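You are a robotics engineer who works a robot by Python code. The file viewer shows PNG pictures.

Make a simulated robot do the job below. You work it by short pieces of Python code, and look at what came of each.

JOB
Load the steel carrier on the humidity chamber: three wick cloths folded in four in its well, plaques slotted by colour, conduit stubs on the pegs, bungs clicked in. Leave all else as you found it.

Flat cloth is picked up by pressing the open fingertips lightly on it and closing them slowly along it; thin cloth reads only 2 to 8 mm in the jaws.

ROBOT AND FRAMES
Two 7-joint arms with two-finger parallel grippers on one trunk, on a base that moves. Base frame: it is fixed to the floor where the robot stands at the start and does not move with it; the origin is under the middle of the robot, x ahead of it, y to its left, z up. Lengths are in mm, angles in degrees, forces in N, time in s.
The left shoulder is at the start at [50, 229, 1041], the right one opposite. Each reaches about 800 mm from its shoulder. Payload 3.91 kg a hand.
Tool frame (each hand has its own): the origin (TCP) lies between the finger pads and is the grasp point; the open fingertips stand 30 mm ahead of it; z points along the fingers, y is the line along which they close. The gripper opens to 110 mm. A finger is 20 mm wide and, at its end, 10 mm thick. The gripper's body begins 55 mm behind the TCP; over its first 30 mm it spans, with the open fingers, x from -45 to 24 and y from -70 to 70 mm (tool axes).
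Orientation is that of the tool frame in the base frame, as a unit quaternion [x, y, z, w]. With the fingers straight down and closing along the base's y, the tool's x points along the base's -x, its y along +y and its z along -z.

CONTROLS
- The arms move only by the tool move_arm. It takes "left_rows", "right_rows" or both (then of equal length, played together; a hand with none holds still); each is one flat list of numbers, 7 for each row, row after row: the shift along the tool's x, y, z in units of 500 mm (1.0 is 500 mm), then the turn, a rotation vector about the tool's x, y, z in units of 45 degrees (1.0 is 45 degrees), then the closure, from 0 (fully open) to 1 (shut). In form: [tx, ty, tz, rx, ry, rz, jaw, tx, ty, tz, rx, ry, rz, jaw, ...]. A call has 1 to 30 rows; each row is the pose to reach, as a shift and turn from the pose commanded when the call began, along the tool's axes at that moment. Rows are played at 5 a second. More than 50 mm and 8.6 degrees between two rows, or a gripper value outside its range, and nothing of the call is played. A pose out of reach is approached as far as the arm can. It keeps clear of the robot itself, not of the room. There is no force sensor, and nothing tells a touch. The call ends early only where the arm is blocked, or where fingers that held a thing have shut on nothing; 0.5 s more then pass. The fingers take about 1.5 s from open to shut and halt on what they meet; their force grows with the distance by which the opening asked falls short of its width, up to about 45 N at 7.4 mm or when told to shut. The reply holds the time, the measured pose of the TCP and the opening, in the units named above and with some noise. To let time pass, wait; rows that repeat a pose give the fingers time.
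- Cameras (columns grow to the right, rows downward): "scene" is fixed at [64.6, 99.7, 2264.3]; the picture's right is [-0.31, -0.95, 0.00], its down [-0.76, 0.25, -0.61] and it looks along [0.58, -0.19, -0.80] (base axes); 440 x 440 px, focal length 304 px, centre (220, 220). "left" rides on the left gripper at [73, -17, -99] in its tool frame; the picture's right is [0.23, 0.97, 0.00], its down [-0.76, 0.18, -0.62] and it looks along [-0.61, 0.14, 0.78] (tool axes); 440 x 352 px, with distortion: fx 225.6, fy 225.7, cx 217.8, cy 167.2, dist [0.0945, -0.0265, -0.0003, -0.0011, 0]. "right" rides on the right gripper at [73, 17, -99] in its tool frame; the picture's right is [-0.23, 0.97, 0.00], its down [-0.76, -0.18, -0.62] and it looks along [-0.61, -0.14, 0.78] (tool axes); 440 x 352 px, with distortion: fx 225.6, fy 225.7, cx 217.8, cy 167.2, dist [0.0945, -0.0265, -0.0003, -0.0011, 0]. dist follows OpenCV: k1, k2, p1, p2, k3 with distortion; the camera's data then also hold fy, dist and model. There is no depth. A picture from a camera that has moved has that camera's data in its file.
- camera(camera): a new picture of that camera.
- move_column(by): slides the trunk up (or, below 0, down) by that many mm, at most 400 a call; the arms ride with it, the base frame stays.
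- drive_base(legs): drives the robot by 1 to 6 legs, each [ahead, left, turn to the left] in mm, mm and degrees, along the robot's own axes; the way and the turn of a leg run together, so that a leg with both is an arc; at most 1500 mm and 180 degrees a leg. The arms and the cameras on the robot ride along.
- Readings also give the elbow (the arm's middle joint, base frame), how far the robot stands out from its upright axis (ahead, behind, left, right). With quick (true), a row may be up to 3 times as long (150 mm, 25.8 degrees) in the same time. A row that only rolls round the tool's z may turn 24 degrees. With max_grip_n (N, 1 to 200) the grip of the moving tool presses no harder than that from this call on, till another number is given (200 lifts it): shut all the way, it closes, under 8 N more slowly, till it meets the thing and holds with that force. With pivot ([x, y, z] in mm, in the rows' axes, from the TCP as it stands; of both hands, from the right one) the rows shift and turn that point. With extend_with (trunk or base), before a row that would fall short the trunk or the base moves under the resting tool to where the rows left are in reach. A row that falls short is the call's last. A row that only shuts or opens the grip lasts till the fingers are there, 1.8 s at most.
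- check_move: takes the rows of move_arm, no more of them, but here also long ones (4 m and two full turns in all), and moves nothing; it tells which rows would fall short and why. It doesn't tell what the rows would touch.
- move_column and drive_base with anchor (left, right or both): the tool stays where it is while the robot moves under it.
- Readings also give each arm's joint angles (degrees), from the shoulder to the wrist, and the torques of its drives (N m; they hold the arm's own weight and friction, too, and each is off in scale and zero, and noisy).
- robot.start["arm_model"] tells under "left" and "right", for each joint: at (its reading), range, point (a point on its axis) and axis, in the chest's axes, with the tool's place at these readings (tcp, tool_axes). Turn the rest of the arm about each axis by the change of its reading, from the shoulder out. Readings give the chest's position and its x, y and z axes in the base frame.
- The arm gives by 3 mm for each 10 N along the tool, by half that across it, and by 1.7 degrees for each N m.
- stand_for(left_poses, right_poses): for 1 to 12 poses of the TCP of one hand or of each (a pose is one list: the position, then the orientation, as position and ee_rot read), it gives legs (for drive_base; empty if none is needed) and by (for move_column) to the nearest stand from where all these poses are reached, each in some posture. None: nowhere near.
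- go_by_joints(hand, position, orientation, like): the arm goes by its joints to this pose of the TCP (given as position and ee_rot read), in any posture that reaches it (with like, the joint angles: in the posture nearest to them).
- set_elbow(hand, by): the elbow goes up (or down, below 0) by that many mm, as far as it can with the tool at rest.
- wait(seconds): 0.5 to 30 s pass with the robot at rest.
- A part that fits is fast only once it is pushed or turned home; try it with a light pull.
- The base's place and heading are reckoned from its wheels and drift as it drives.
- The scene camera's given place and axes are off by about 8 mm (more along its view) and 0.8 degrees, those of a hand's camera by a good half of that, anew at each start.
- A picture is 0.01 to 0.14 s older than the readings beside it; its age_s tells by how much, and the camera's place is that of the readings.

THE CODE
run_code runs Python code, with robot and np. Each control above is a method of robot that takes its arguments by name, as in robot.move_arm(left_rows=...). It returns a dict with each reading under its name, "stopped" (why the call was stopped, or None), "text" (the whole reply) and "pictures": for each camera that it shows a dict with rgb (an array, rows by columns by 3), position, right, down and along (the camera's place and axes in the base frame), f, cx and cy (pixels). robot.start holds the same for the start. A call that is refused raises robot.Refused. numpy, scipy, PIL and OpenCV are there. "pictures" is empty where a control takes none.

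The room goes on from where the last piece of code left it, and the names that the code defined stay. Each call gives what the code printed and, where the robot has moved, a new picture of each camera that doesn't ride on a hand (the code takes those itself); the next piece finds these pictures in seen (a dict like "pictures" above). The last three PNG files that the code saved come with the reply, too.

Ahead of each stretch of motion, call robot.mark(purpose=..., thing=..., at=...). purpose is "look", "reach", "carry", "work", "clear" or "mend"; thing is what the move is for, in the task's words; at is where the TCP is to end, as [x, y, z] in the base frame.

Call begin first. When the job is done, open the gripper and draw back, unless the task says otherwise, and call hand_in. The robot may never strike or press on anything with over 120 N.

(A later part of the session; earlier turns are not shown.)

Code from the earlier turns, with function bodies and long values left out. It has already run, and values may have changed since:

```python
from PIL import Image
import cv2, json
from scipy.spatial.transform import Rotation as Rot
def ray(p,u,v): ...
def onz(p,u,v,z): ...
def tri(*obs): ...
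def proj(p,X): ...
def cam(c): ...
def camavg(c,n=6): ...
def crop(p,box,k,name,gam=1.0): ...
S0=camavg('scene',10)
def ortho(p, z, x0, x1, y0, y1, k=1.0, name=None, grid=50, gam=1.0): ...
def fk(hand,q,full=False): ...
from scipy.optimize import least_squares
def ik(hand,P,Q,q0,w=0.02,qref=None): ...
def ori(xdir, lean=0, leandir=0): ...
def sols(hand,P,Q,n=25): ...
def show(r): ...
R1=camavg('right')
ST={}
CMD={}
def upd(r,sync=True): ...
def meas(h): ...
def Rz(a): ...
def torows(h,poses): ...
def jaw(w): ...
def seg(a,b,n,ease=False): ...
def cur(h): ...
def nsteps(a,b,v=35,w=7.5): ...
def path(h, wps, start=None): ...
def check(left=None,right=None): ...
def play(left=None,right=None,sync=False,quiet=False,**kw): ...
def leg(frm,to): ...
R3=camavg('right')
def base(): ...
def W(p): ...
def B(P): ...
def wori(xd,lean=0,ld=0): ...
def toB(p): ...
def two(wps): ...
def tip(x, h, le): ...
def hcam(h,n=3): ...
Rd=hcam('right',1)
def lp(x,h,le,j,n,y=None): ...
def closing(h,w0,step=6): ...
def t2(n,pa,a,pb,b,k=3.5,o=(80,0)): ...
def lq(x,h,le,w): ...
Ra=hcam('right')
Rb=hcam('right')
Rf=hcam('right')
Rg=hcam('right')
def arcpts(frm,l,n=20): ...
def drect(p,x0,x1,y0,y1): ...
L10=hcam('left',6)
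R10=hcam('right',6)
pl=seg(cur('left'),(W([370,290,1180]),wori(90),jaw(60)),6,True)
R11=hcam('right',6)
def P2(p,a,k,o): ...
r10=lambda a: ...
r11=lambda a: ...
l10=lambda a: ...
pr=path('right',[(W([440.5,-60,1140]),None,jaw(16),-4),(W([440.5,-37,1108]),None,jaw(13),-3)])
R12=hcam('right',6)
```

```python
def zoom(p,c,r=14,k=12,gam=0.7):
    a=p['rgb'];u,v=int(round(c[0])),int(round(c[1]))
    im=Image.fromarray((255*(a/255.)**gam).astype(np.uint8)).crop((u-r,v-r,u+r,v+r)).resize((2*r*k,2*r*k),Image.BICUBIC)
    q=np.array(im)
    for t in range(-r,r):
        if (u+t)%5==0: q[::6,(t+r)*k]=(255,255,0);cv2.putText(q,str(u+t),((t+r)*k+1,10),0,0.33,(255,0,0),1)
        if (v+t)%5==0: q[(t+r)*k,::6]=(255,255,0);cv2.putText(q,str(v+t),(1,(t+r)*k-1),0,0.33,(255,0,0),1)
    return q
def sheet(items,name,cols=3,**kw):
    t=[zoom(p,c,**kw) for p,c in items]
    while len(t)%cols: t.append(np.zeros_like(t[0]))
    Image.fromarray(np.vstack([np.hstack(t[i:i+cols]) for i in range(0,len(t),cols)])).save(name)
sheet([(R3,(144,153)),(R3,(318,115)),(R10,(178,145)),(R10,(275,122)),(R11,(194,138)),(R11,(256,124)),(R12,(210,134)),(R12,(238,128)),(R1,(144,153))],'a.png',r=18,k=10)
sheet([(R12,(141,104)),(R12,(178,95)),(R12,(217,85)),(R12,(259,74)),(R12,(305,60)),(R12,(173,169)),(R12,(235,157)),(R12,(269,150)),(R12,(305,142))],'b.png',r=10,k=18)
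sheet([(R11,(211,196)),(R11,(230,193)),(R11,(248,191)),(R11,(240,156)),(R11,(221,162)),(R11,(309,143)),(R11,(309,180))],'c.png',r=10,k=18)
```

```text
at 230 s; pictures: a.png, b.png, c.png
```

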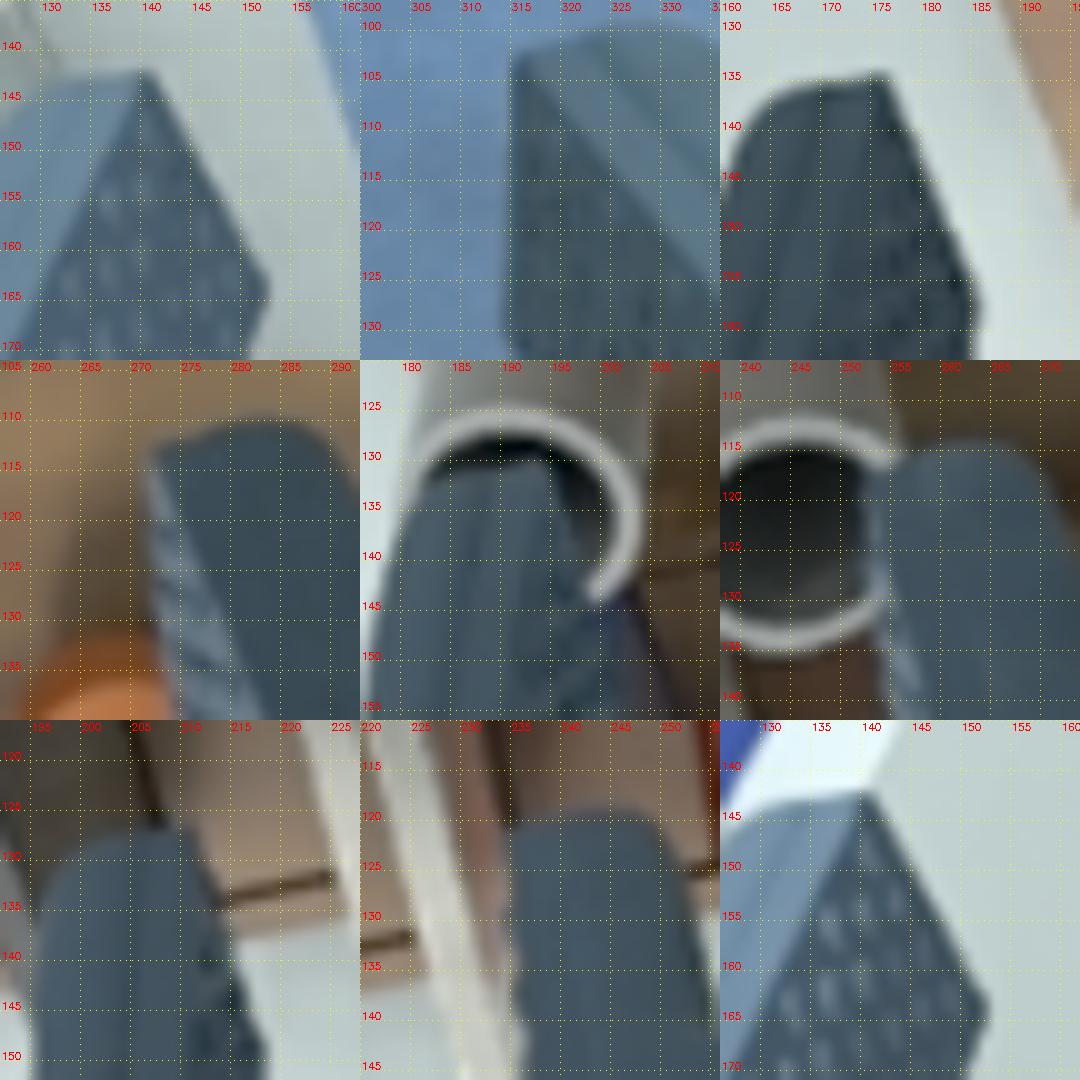

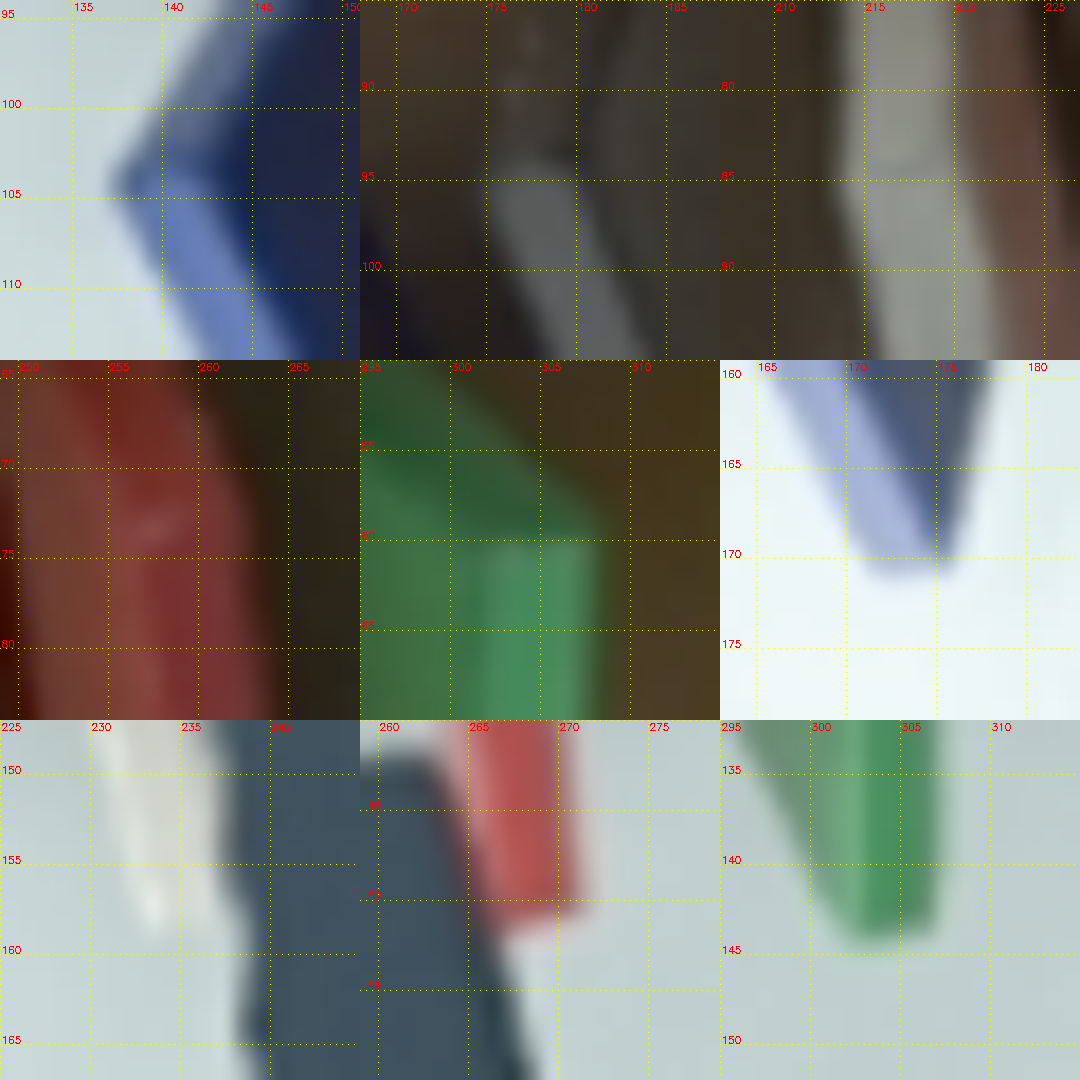

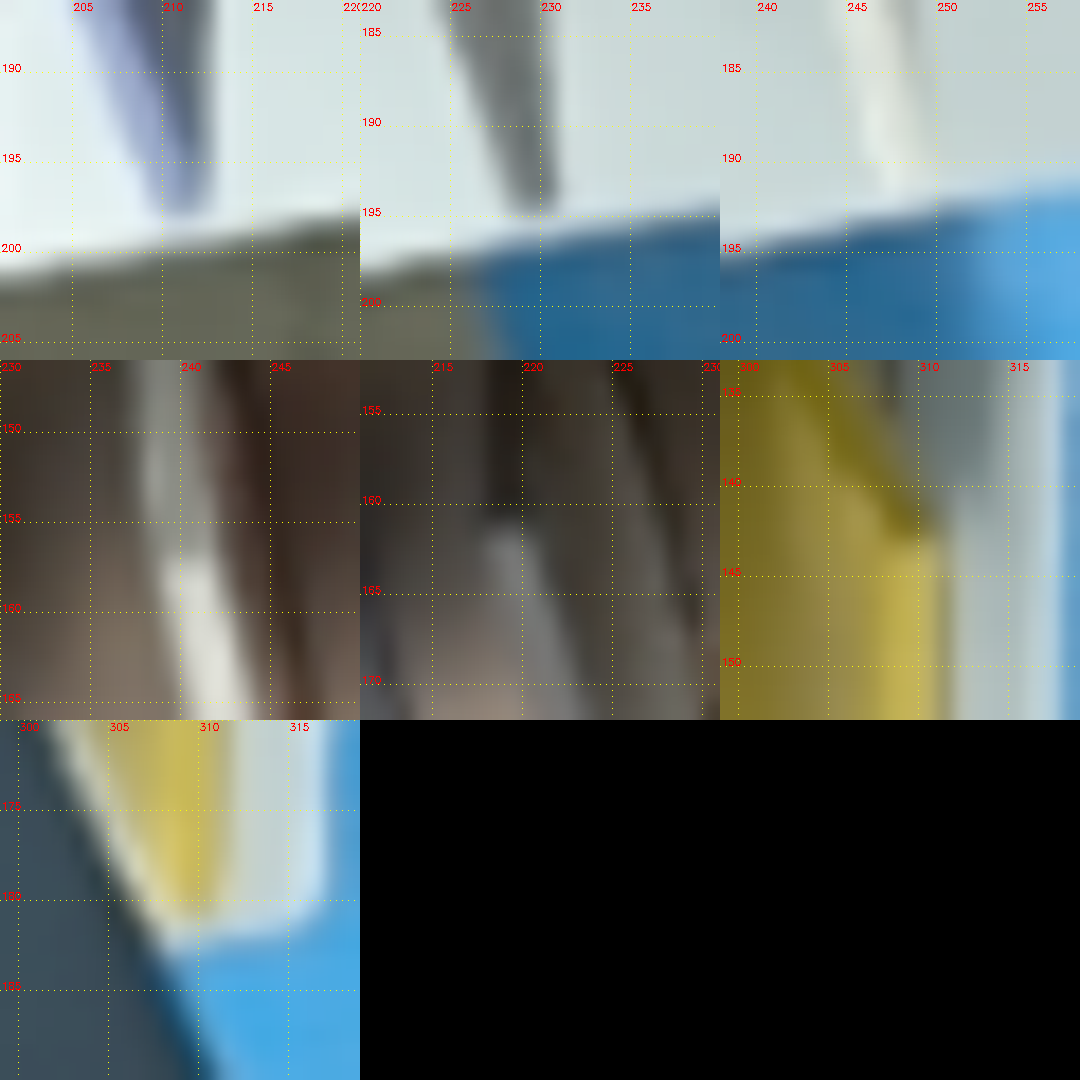

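```python
NOM={'right':dict(t=np.array([73.4,17,-99.]),R=np.array([[-0.228,0.9736,-0.0023],[-0.7618,-0.18,-0.6223],[-0.6063,-0.1401,0.7828]]))}
ts=[];Rs=[]
for p in (R10,R11,R12,Ra,Rb,Rd,Rf,Rg):
    ts.append(p['Q'].T@(p['raw']-p['P']));Rs.append(np.array([p['Q'].T@p[k] for k in ('right','down','along')]))
print(np.mean(ts,0),np.std(ts,0).round(2).tolist(),np.mean(Rs,0).round(4).tolist())
u,_,vt=np.linalg.svd(np.mean(Rs,0));NOM['right']=dict(t=np.mean(ts,0),R=u@vt)
def fix(p,c,h='right'):
    # c: shift (3) and turn (3, deg) of the camera in the tool frame
    q=dict(p);Rc=np.stack([p['right0'] if 'right0' in p else p['right'],p['down0'] if 'down0' in p else p['down'],p['along0'] if 'along0' in p else p['along']])
    Q=(NOM[h]['R'].T@Rc).T  # tool axes from the camera's own data
    dR=Rot.from_rotvec(np.radians(c[3:6])).as_matrix()
    q['right0'],q['down0'],q['along0']=Rc
    Rn=(Q@dR@NOM[h]['R'].T).T
    q['right'],q['down'],q['along']=Rn;q['position']=p['raw']+Q@c[:3]
    return q
def toolcam(c,h='right'):
    dR=Rot.from_rotvec(np.radians(c[3:6])).as_matrix();Rn=(dR@NOM[h]['R'].T).T
    q={k:R12[k] for k in ('f','fy','cx','cy','dist')};q['position']=NOM[h]['t']+c[:3];q['right'],q['down'],q['along']=Rn;return q
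FT=[(110,-1,1,141,141.7),(110,-1,-1,153,164),(110,1,1,315.3,102.2),(60,-1,1,176.7,133.9),(60,-1,-1,186,157.5),(60,1,1,271.8,112.5),(36,-1,1,194.3,129.6),(12.9,-1,1,211.2,126.2),(12.9,1,1,234.5,120.8)]
OBS={'bungA':[r10((640,503)),r11((386,41))],'bungB':[r10((748,518)),r11((560,72))],'bungC':[r10((637,591)),r11((397,233))],'stub3':[r10((595,769)),r11((332,487))],'stub2':[r10((729,750)),r11((521,443))],
'whiteR':[(R11,240.4,156.8),(R12,217,84.3)],'blackR':[(R11,219.2,161.4),(R12,177.3,94.3)],'whiteL':[(R11,248.7,191.3),(R12,235,158.5)],'blueL':[(R11,211,198),(R12,173.6,170.8)]}
def ba(OBS,c0=np.zeros(6),verbose=True):
    names=list(OBS);X0=np.array([tri(*OBS[n])[0] for n in names])
    def f(x):
        c=x[:6];pad=x[6];fw=x[7];res=list(c[:3]/5)+list(c[3:]/0.55)+[pad/1,fw/1]
        tc=toolcam(c)
        for w,s,sx,u,v in FT: res+=list((proj(tc,[[sx*(10+fw),s*(w/2+pad),30]])[0]-(u,v))/0.6)
        for n,X in zip(names,x[8:].reshape(-1,3)):
            for p,u,v in OBS[n]: res+=list((proj(fix(p,c),[X])[0]-(u,v))/0.6)
        return np.array(res)
    s=least_squares(f,np.r_[c0,0,0,X0.ravel()],loss='soft_l1')
    cov=np.linalg.inv(s.jac.T@s.jac)
    if verbose:
        print('cal',s.x[:8].round(2).tolist(),'sd',np.sqrt(np.diag(cov))[:8].round(2).tolist(),'rms',np.sqrt(np.mean(s.fun**2)).round(2));print(s.fun[8:26].round(1))
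        for n,X in zip(names,s.x[8:].reshape(-1,3)): print(n,B(X))
    return s.x[:6]
CAL=ba(OBS)
```

```text
[ 73.4  17.  -98.9] [0.38, 0.25, 0.16] [[-0.2278, 0.9737, -0.0003], [-0.7617, -0.1784, -0.6229], [-0.6066, -0.1416, 0.7823]]
cal [4.03, -2.53, -0.08, 0.35, -0.46, 0.97, 0.96, -0.22] sd [1.34, 0.78, 1.15, 0.31, 0.49, 0.15, 0.31, 0.24] rms 0.48
[-0.1 -0.3  0.7 -0.2  0.3 -0.2 -0.4 -0.   0.7 -0.4  0.2 -0.2 -0.5  0.8
  0.   0.1 -1.   0.5]
bungA [ 441.6 -206.1 1026.7]
bungB [ 400.8 -189.2 1027.3]
bungC [ 450.9 -163.1 1025.9]
stub3 [ 481.6 -115.8 1077.2]
stub2 [ 426.7 -117.7 1079.6]
whiteR [ 439.7  -65.8 1062.6]
blackR [ 465.7  -66.5 1064.4]
whiteL [ 440.3   -4.2 1060.4]
blueL [ 492.6   -5.5 1062.3]
at 230 s; pictures: none, as the robot has not moved
```

```python
def rcam(n=4):
    return fix(hcam('right',n),CAL)
def rp(x,y,z,w=None,n=-2,Q=None): return (W([x,y,z]),Q,None if w is None else jaw(w),n)
r=play(None,path('right',[rp(440,-35.5,1094,None,-1),rp(440,-35.5,1072,None,-3)]))
R13=rcam()
r=play(None,path('right',[(None,None,1,-1)]))
R14=rcam()
crop(R13,(140,0,320,200),5,'a.png',0.8);crop(R14,(140,0,320,200),5,'right.png',0.8)
```

```text
right B [ 439.6  -35.4 1072.5] err [-0.4  0.1  0.5] rot [-0.1 -0.2 -0. ] w 12.9 q [86.9, 20.9, -85.9, 96.7, 87.6, -93.1, -14.3]
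right B [ 439.5  -35.4 1072.2] err [-0.5  0.1  0.2] rot [-0.1 -0.2 -0. ] w 2.7 q [86.9, 20.9, -85.9, 96.7, 87.6, -93.1, -14.3]
at 232 s; pictures: scene, a.png, right.png
```

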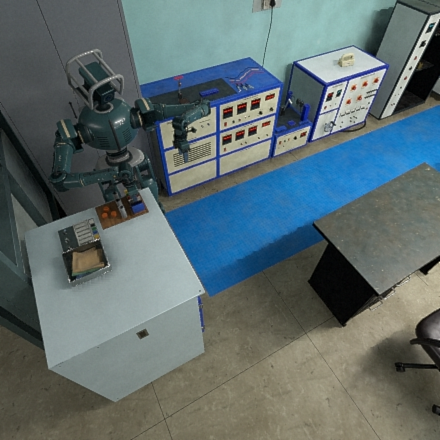

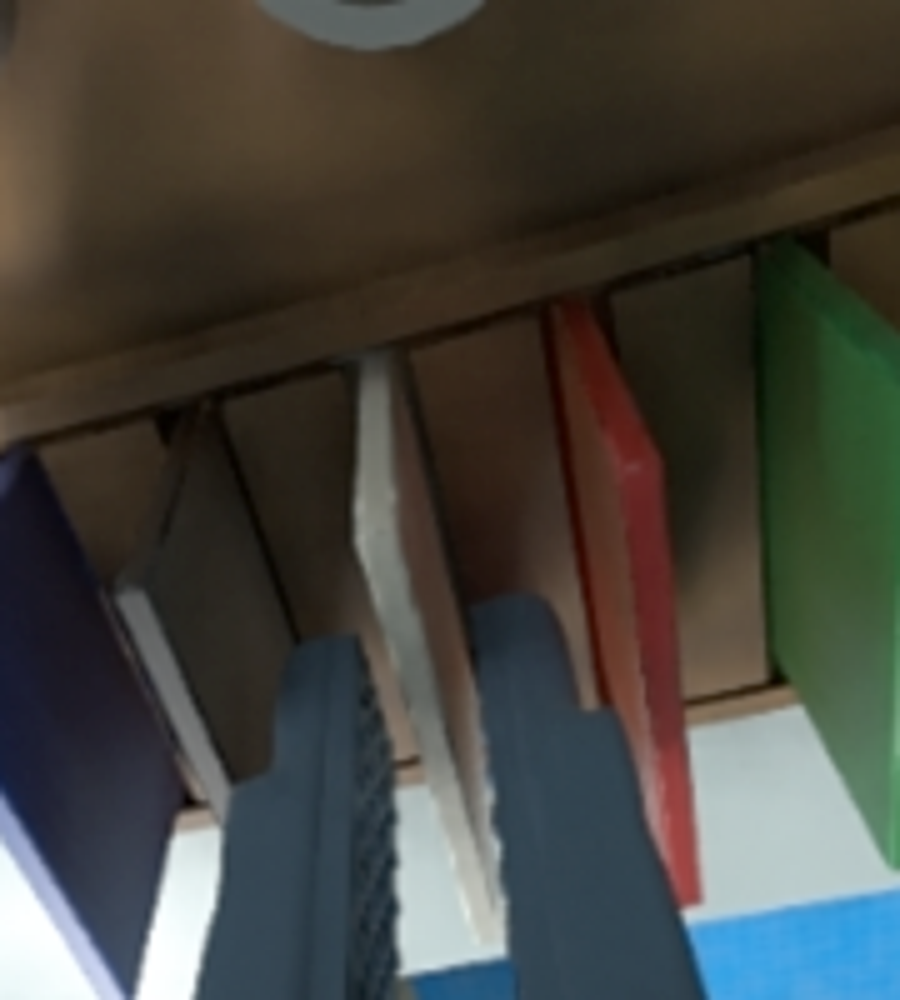

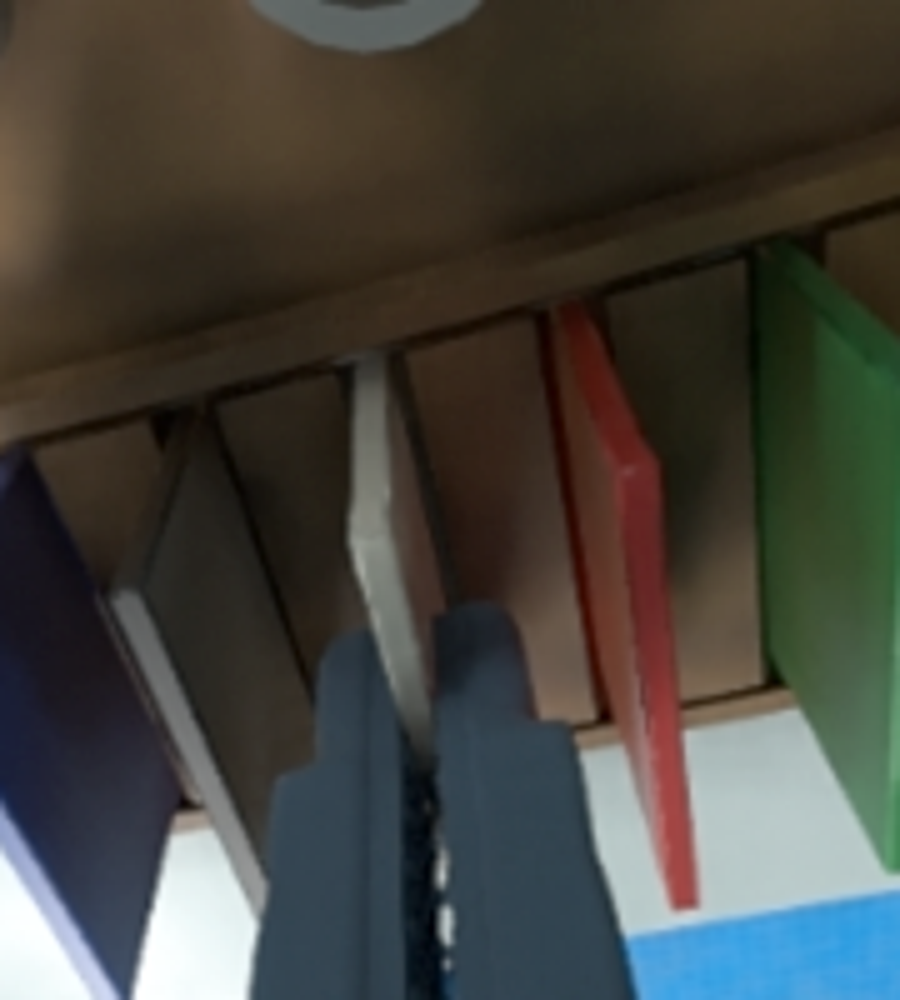

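```python
R10c=fix(R10,CAL)
ortho(toB(R10c),1020,400,600,-385,-265,5,'a.png',10,0.8)
robot.mark(purpose='carry',thing='white plaque',at=list(W([435,-328,1072])))
pr=path('right',[rp(440,-35.5,1100,None,-2),rp(440,-42,1150,None,-2),rp(439,-75,1174,None,-2),rp(437,-180,1174,None,-3),rp(436,-285,1150,None,-3),rp(435,-328,1120,None,-3)])
r=play(None,pr);print(ST['stands out'],B(ST['right_elbow']))
R15=rcam(6)
crop(R15,(60,0,340,180),4,'right.png',0.8)
```

```text
right B [ 434.3 -328.6 1119.4] err [-0.7 -0.6 -0.6] rot [ 0.  -0.2 -0.2] w 2.7 q [87.4, 65.7, -78.5, 105.7, 91.6, -99.3, -49.8]
[490.0, 300.0, 570.0, 570.0] [ 195.6 -504.5 1260.9]
at 235 s; pictures: scene, a.png, right.png
```

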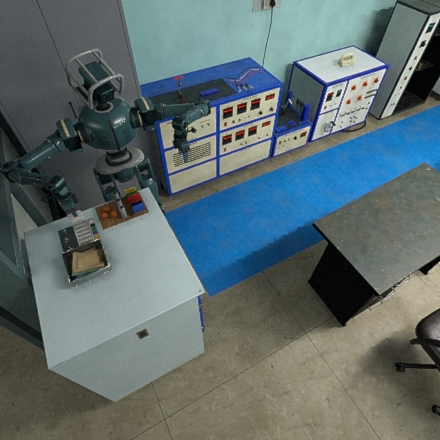

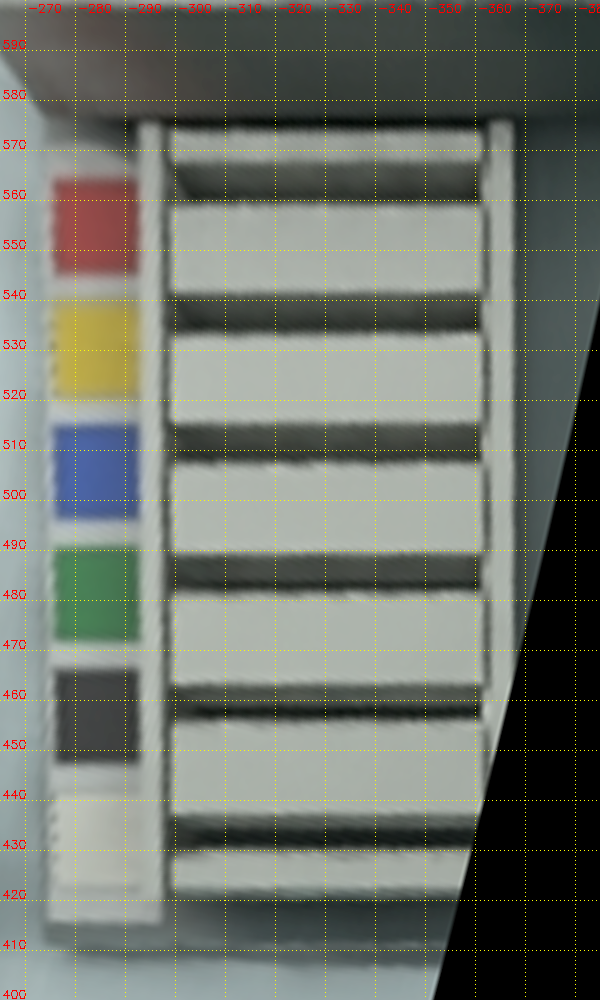

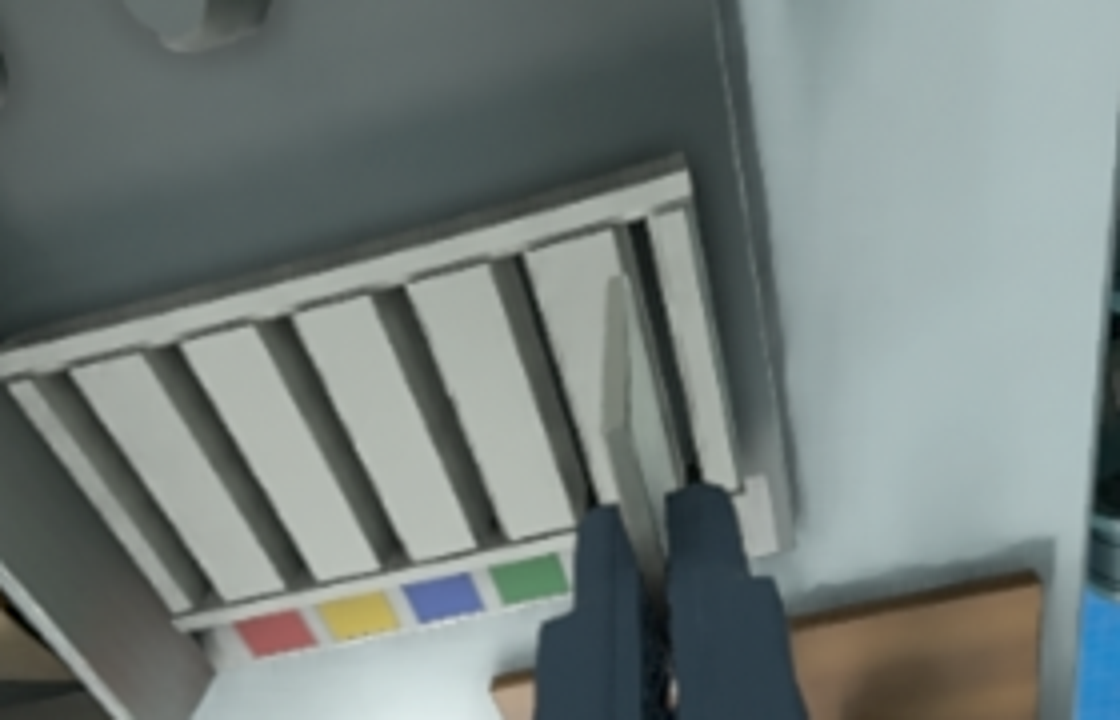

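```python
def ontool(p,u,v,ax,val):
    o,d=ray(p,u,v);P,Q=p['P'],p['Q'];o=Q.T@(o-P);d=Q.T@d;return o+d*(val-o[ax])/d[ax]
print('bottom',ontool(R15,214.3,69,0,30.4),'top',ontool(R15,213.75,108,0,30.4))
r15=lambda a:P2(R15,a,4,(60,0));r10c=lambda a:P2(R10c,a,3.6,(60,0))
for n,a,b in (('d5 near R',(70,371),(136,124)),('d5 far R',(141,353),(189,108)),('d5 L',(216,603),(248,336)),('d4 R',(180,345),(219,98)),('d3 R',(293,316),(305,73)),('d2 R',(407,286),(391,44)),('d1 R',(525,254),(480,17)),('d2 L',(509,541),(467,281)),('d3 L',(415,563),(392,300)),('d4 L',(317,582),(319,319)),('near wall L',(737,490),(645,237))):
    X,e=tri(r15(a),r10c(b));print(n,B(X),e)
ortho(toB(R15),1020,400,600,-385,-265,5,'a.png',10,0.8)
sheet([(R15,(216,62)),(R15,(214,108)),(R15,(232,115))],'b.png',r=18,k=10)
```

```text
bottom [30.4 -0.8 71.5] top [30.4 -0.1  7.5]
d5 near R [ 557.5 -360.3 1020.7] [0.6, 0.6]
d5 far R [ 540.8 -360.5 1020.7] [0.6, 0.6]
d5 L [ 556.  -300.5 1025.6] [0.4, 0.4]
d4 R [ 530.1 -361.  1024.1] [0.7, 0.7]
d3 R [ 504.4 -361.  1024.1] [0.6, 0.6]
d2 R [ 478.5 -361.8 1027.1] [0.6, 0.6]
d1 R [ 453.8 -361.7 1026.6] [0.6, 0.6]
d2 L [ 479.4 -299.6 1023.7] [0.6, 0.6]
d3 L [ 504.6 -299.5 1024. ] [1.0, 1.0]
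d4 L [ 531.5 -298.8 1021.9] [0.5, 0.5]
near wall L [ 421.7 -298.  1021.1] [0.3, 0.3]
at 235 s; pictures: a.png, b.png
```

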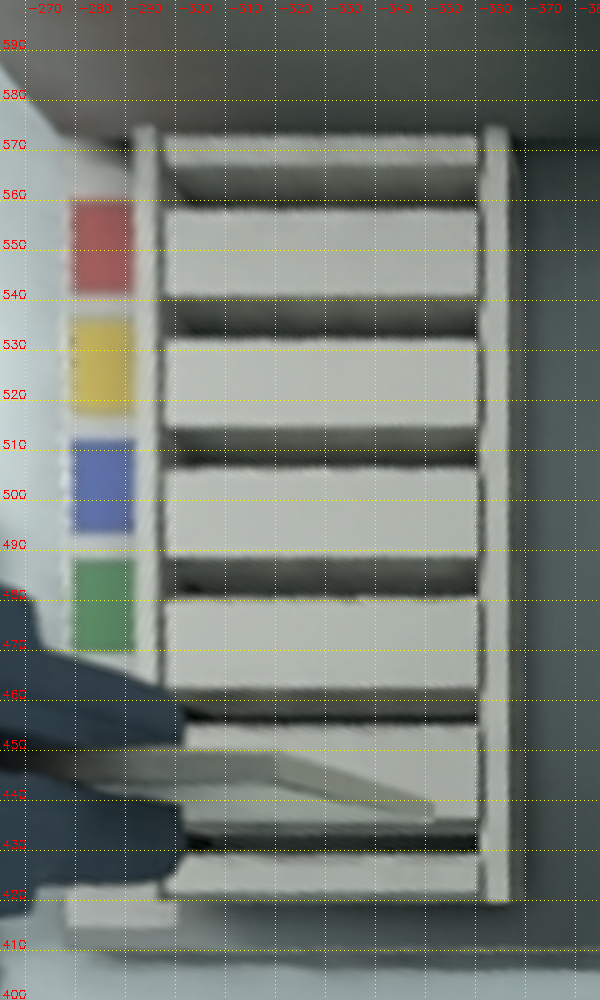

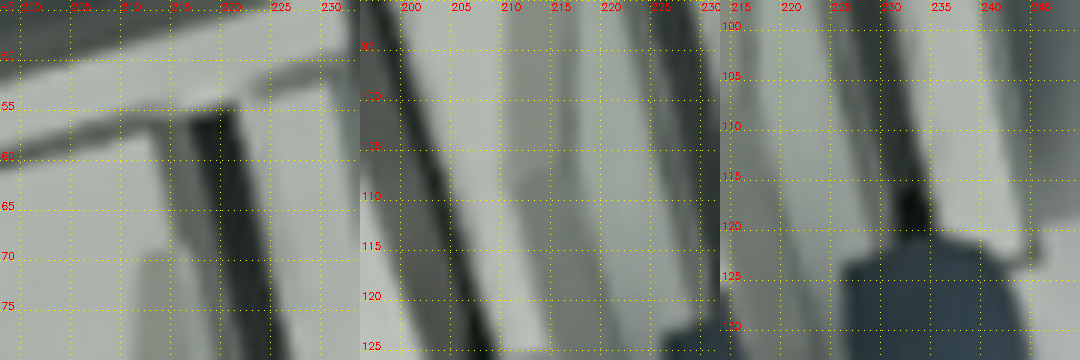

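```python
r=play(None,path('right',[rp(432.3,-329.4,1104,None,-1),rp(432.3,-329.4,1096,None,-2)]))
R16=rcam(6)
crop(R16,(170,30,280,140),9,'right.png',0.8)
```

```text
right B [ 432.4 -329.7 1095.7] err [ 0.1 -0.3 -0.3] rot [ 0.  -0.2 -0.2] w 2.7 q [84.7, 66.5, -79.4, 106.6, 89.7, -96.2, -49.9]
at 236 s; pictures: scene, right.png
```

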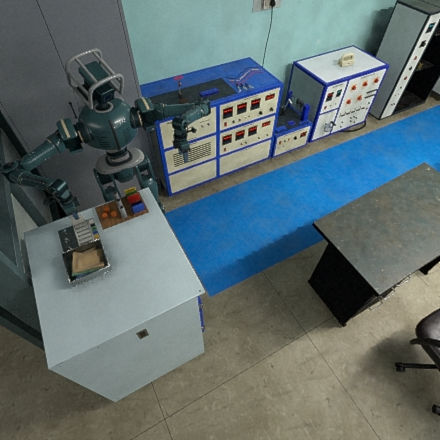

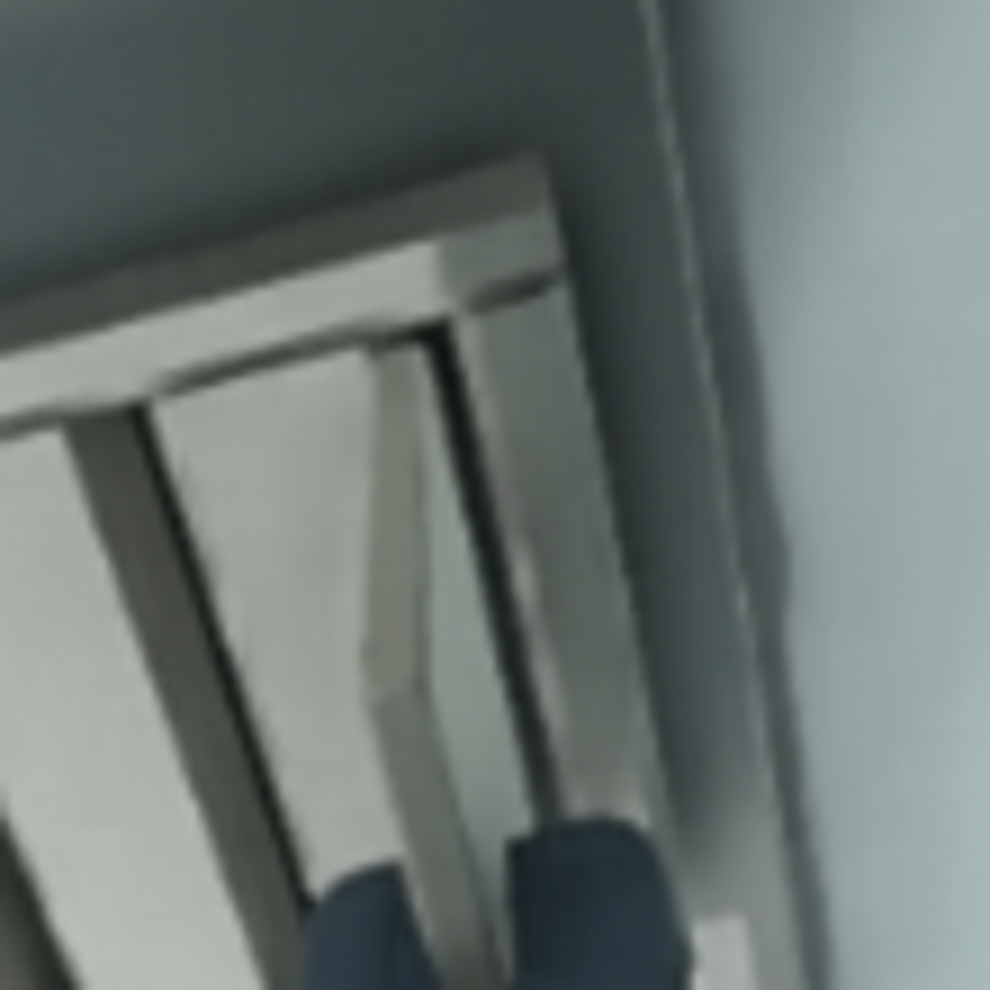

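```python
r=play(None,path('right',[rp(432.0,-329.4,1085,None,-3)]))
if meas('right')[0][2]-CMD['right'][0][2]<1.2:
    r=play(None,path('right',[rp(432.0,-329.4,1071,None,-3)]))
print(ST['right_joint torques'])
R17=rcam(4)
crop(R17,(150,30,300,180),6.5,'right.png',0.8)
```

```text
right B [ 431.7 -329.1 1085.7] err [-0.3  0.3  0.7] rot [ 0.  -0.3 -0. ] w 2.7 q [83.5, 66.5, -79.8, 106.7, 89.0, -95.0, -50.1]
right B [ 431.2 -328.6 1071.1] err [-0.8  0.8  0.1] rot [-0.2 -0.4 -0. ] w 2.7 q [81.8, 66.7, -80.4, 106.9, 88.0, -92.9, -50.2]
[9.13, 3.09, 5.93, -0.97, -0.6, -0.39, 0.06]
at 238 s; pictures: scene, right.png
```

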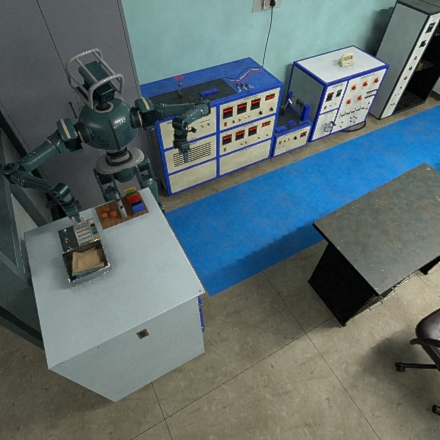

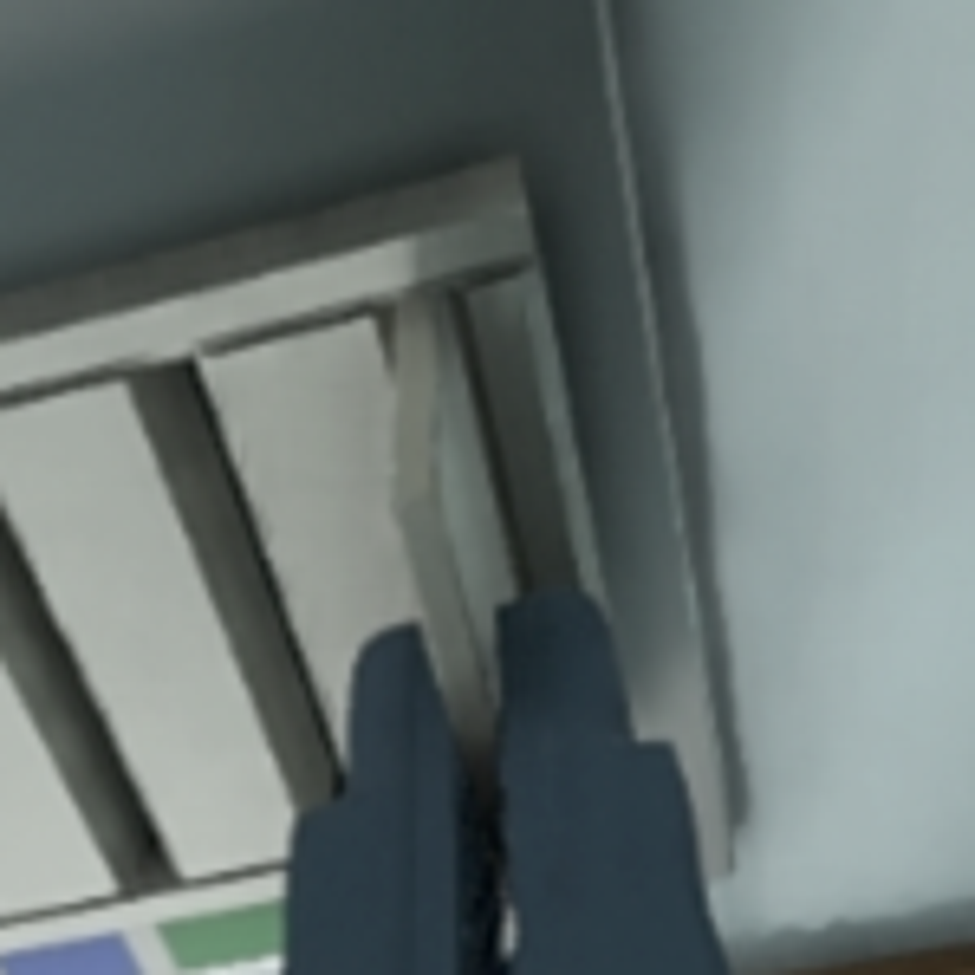

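```python
r=play(None,path('right',[rp(431.6,-328.8,1067,None,-2)]));print(ST['right_joint torques'])
R18=rcam(4)
crop(R18,(150,30,300,180),6.5,'right.png',0.8)
```

```text
right B [ 431.2 -328.6 1070.2] err [-0.4  0.2  3.2] rot [-0.2 -0.4 -0. ] w 2.7 q [81.6, 66.6, -80.4, 106.7, 87.9, -92.8, -50.2]
[6.72, 1.76, 4.86, -0.74, -0.58, 0.24, 0.08]
at 238 s; pictures: scene, right.png
```

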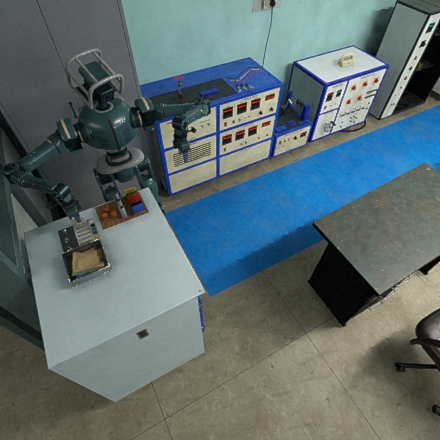

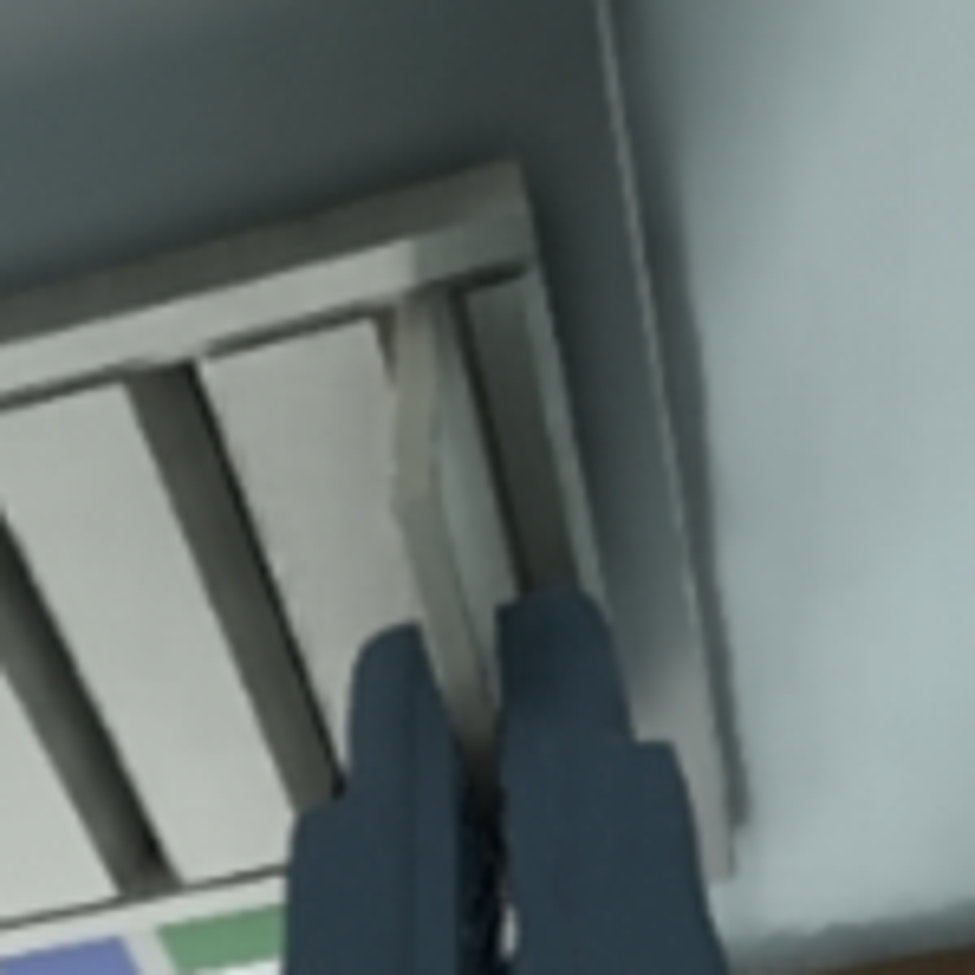

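```python
R12c=fix(R12,CAL)
for n,a,b in (('blue',(139.8,103.8),(173.6,170.8)),('black',(177.3,94.3),None),('white',(217,84.3),(235,158.5)),('red',(259.6,73.1),(269,151.5)),('green',(305,59.8),(304.3,144))):
    print(n,B(onz(R12c,*a,1063)),None if b is None else B(onz(R12c,*b,1063)))
PX={'white':440,'black':466,'blue':492,'red':414,'green':388,'yellow':362}
SX={n:431+26*i for i,n in enumerate(['white','black','green','blue','yellow','red'])}
def to_rack(name):
    x0,y0,z0=B(CMD['right'][0]);x1=PX[name]
    robot.mark(purpose='clear',thing='plaque',at=list(W([x0,y0,1110])))
    play(None,path('right',[rp(x0,y0,1070,13,-1),rp(x0,y0,1070,13,-1),rp(x0,y0,1102,None,-2)]),quiet=True)
    robot.mark(purpose='reach',thing=name+' plaque',at=list(W([x1,-35.5,1072])))
    f=lambda t:x0+(x1-x0)*t
    return play(None,path('right',[rp(f(.1),-295,1128,None,-1),rp(f(.5),-180,1135,None,-3),rp(f(.95),-65,1128,None,-3),rp(x1,-35.5,1110,None,-2),rp(x1,-35.5,1100,None,-1)]))
r=to_rack('black')
R19=rcam(4)
crop(R19,(120,0,340,200),4.5,'right.png',0.6)
crop(camavg('scene',4),(50,180,160,290),9,'a.png',0.8)
```

```text
blue [ 492.4  -65.8 1063. ] [ 492.4   -6.  1063. ]
black [ 466.1  -66.  1063. ] None
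white [ 439.6  -66.  1063. ] [ 440.2   -6.1 1063. ]
red [ 413.   -65.9 1063. ] [ 413.3   -6.2 1063. ]
green [ 386.8  -66.3 1063. ] [ 387.2   -6.6 1063. ]
right B [ 465.6  -35.6 1099.8] err [-0.4 -0.1 -0.2] rot [-0.1  0.1 -0. ] w 12.8 q [88.6, 18.9, -83.7, 90.1, 88.6, -95.9, -19.0]
at 242 s; pictures: scene, right.png, a.png
```

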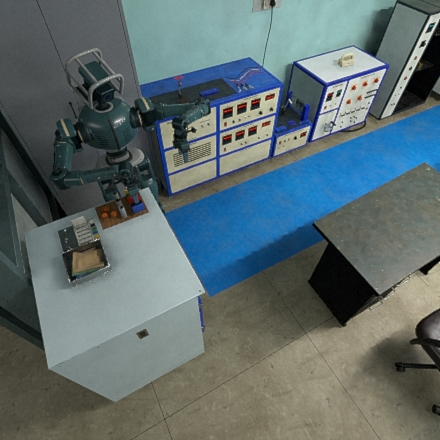

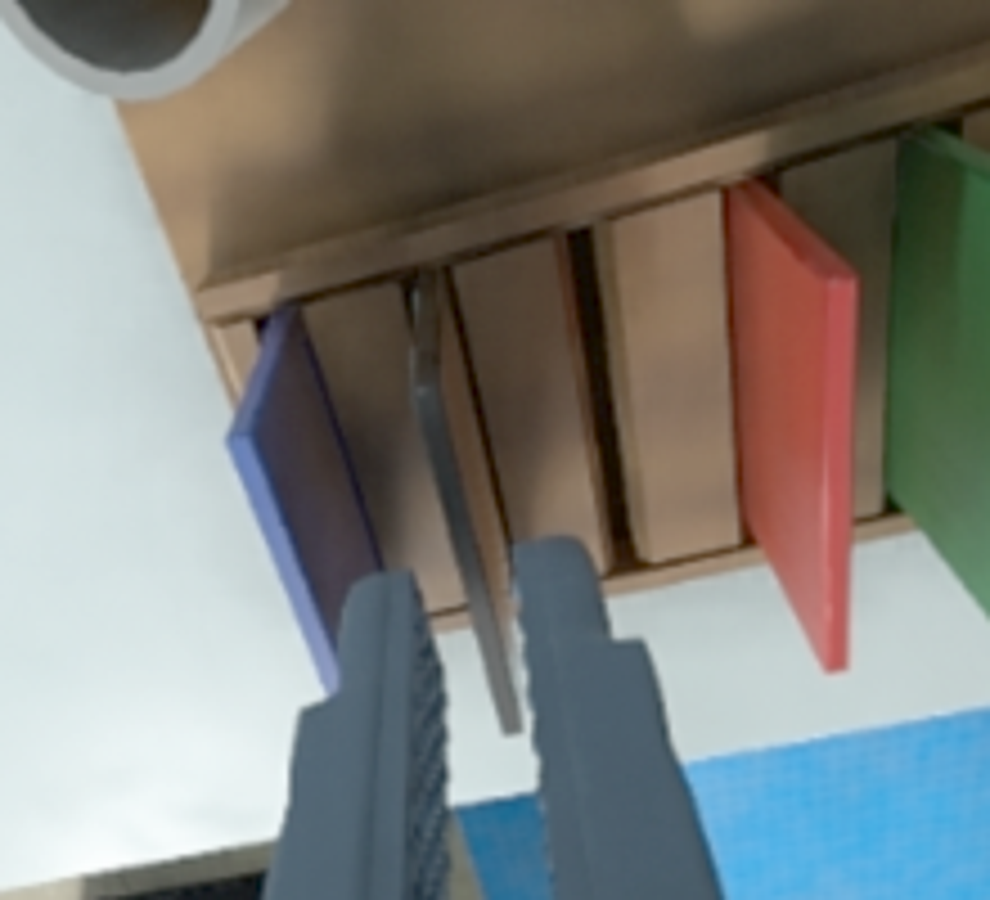

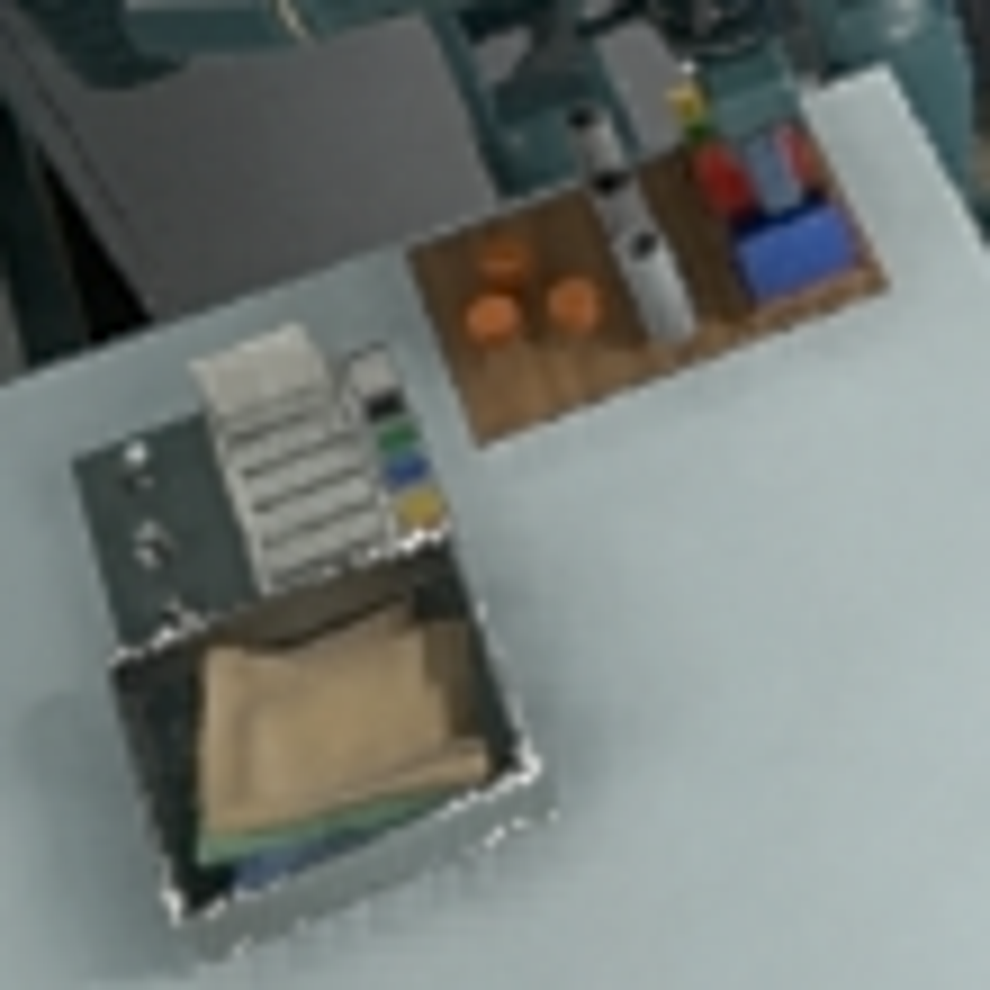

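```python
PX.update({'black':466.2,'blue':492.6,'red':413.4,'green':387.2,'yellow':361})
SY=-328.7
def fetch(name):
    x0=PX[name];x1=SX[name]
    play(None,path('right',[rp(x0,-35.5,1072,None,-3)]),quiet=True)
    play(None,path('right',[(None,None,1,-1)]));w=ST['right_gripper_width']
    if not 1.5<w<5: print('bad grip',w);return
    robot.mark(purpose='carry',thing=name+' plaque',at=list(W([x1,SY,1070])))
    f=lambda t:x0+(x1-x0)*t
    pr=path('right',[rp(x0,-35.5,1100,None,-2),rp(x0,-40,1150,None,-2),rp(f(.12),-75,1174,None,-2),rp(f(.6),-180,1174,None,-3),rp(f(.97),-275,1156,None,-3),rp(x1,SY+4,1126,None,-3),rp(x1,SY,1108,None,-2),rp(x1,SY,1097,None,-2)])
    r=play(None,pr);print(ST['stands out']);return r
fetch('black')
R20=rcam(6)
crop(R20,(170,30,280,140),9,'right.png',0.7)
```

```text
right B [ 466.   -35.8 1072.3] err [-0.2 -0.3  0.3] rot [-0.2 -0.  -0. ] w 2.7 q [85.9, 19.1, -85.1, 90.2, 86.2, -93.5, -19.2]
right B [ 456.9 -329.1 1096.7] err [-0.1 -0.4 -0.3] rot [-0.4 -0.3 -0. ] w 2.7 q [85.3, 62.8, -79.8, 100.6, 89.4, -96.2, -52.5]
[520.0, 300.0, 570.0, 560.0]
at 248 s; pictures: scene, right.png
```

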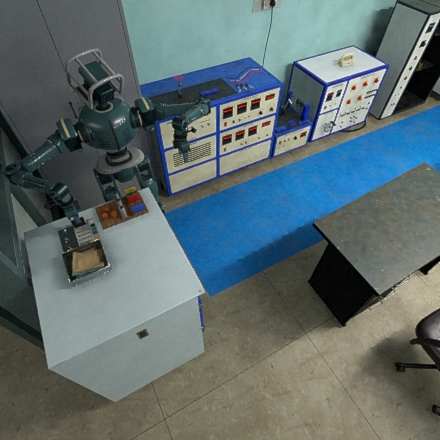

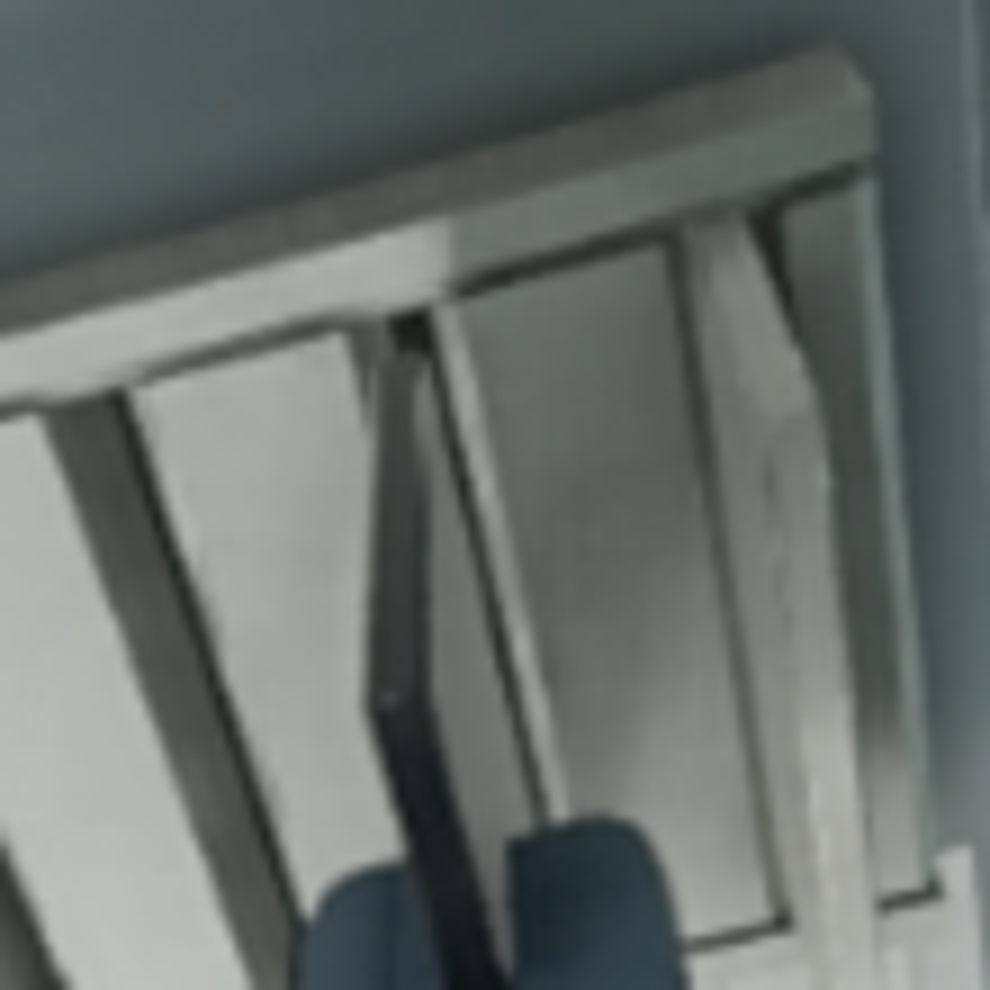

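```python
def insert(name,dx=0,dy=0):
    x=SX[name]+dx;y=SY+dy
    play(None,path('right',[rp(x,y,1086,None,-2)]))
    if meas('right')[0][2]-CMD['right'][0][2]>1.5: print('caught');return False
    play(None,path('right',[rp(x,y,1074,None,-2),rp(x,y,1068.5,None,-1)]))
    z=meas('right')[0][2];print('seat z',z);return z<1072
if insert('black',0.2):
    R21=rcam(3);crop(R21,(150,30,300,180),6,'a.png',0.7)
    to_rack('green')
    R22=rcam(4);crop(R22,(120,0,340,200),4.5,'right.png',0.6)
```

```text
right B [ 457.1 -329.1 1085.4] err [-0.1 -0.4 -0.6] rot [-0.4 -0.3 -0. ] w 2.7 q [84.0, 62.9, -80.2, 100.7, 88.5, -94.8, -52.5]
right B [ 456.5 -328.9 1070.1] err [-0.7 -0.2  1.6] rot [-0.3 -0.2 -0. ] w 2.7 q [82.2, 63.0, -80.7, 100.7, 87.4, -92.8, -52.6]
seat z 1070.1
right B [ 386.9  -35.5 1100.5] err [-0.3 -0.   0.5] rot [-0.2  0.1 -0. ] w 12.8 q [88.0, 22.7, -82.9, 108.4, 90.1, -96.5, -4.5]
at 253 s; pictures: scene, a.png, right.png
```

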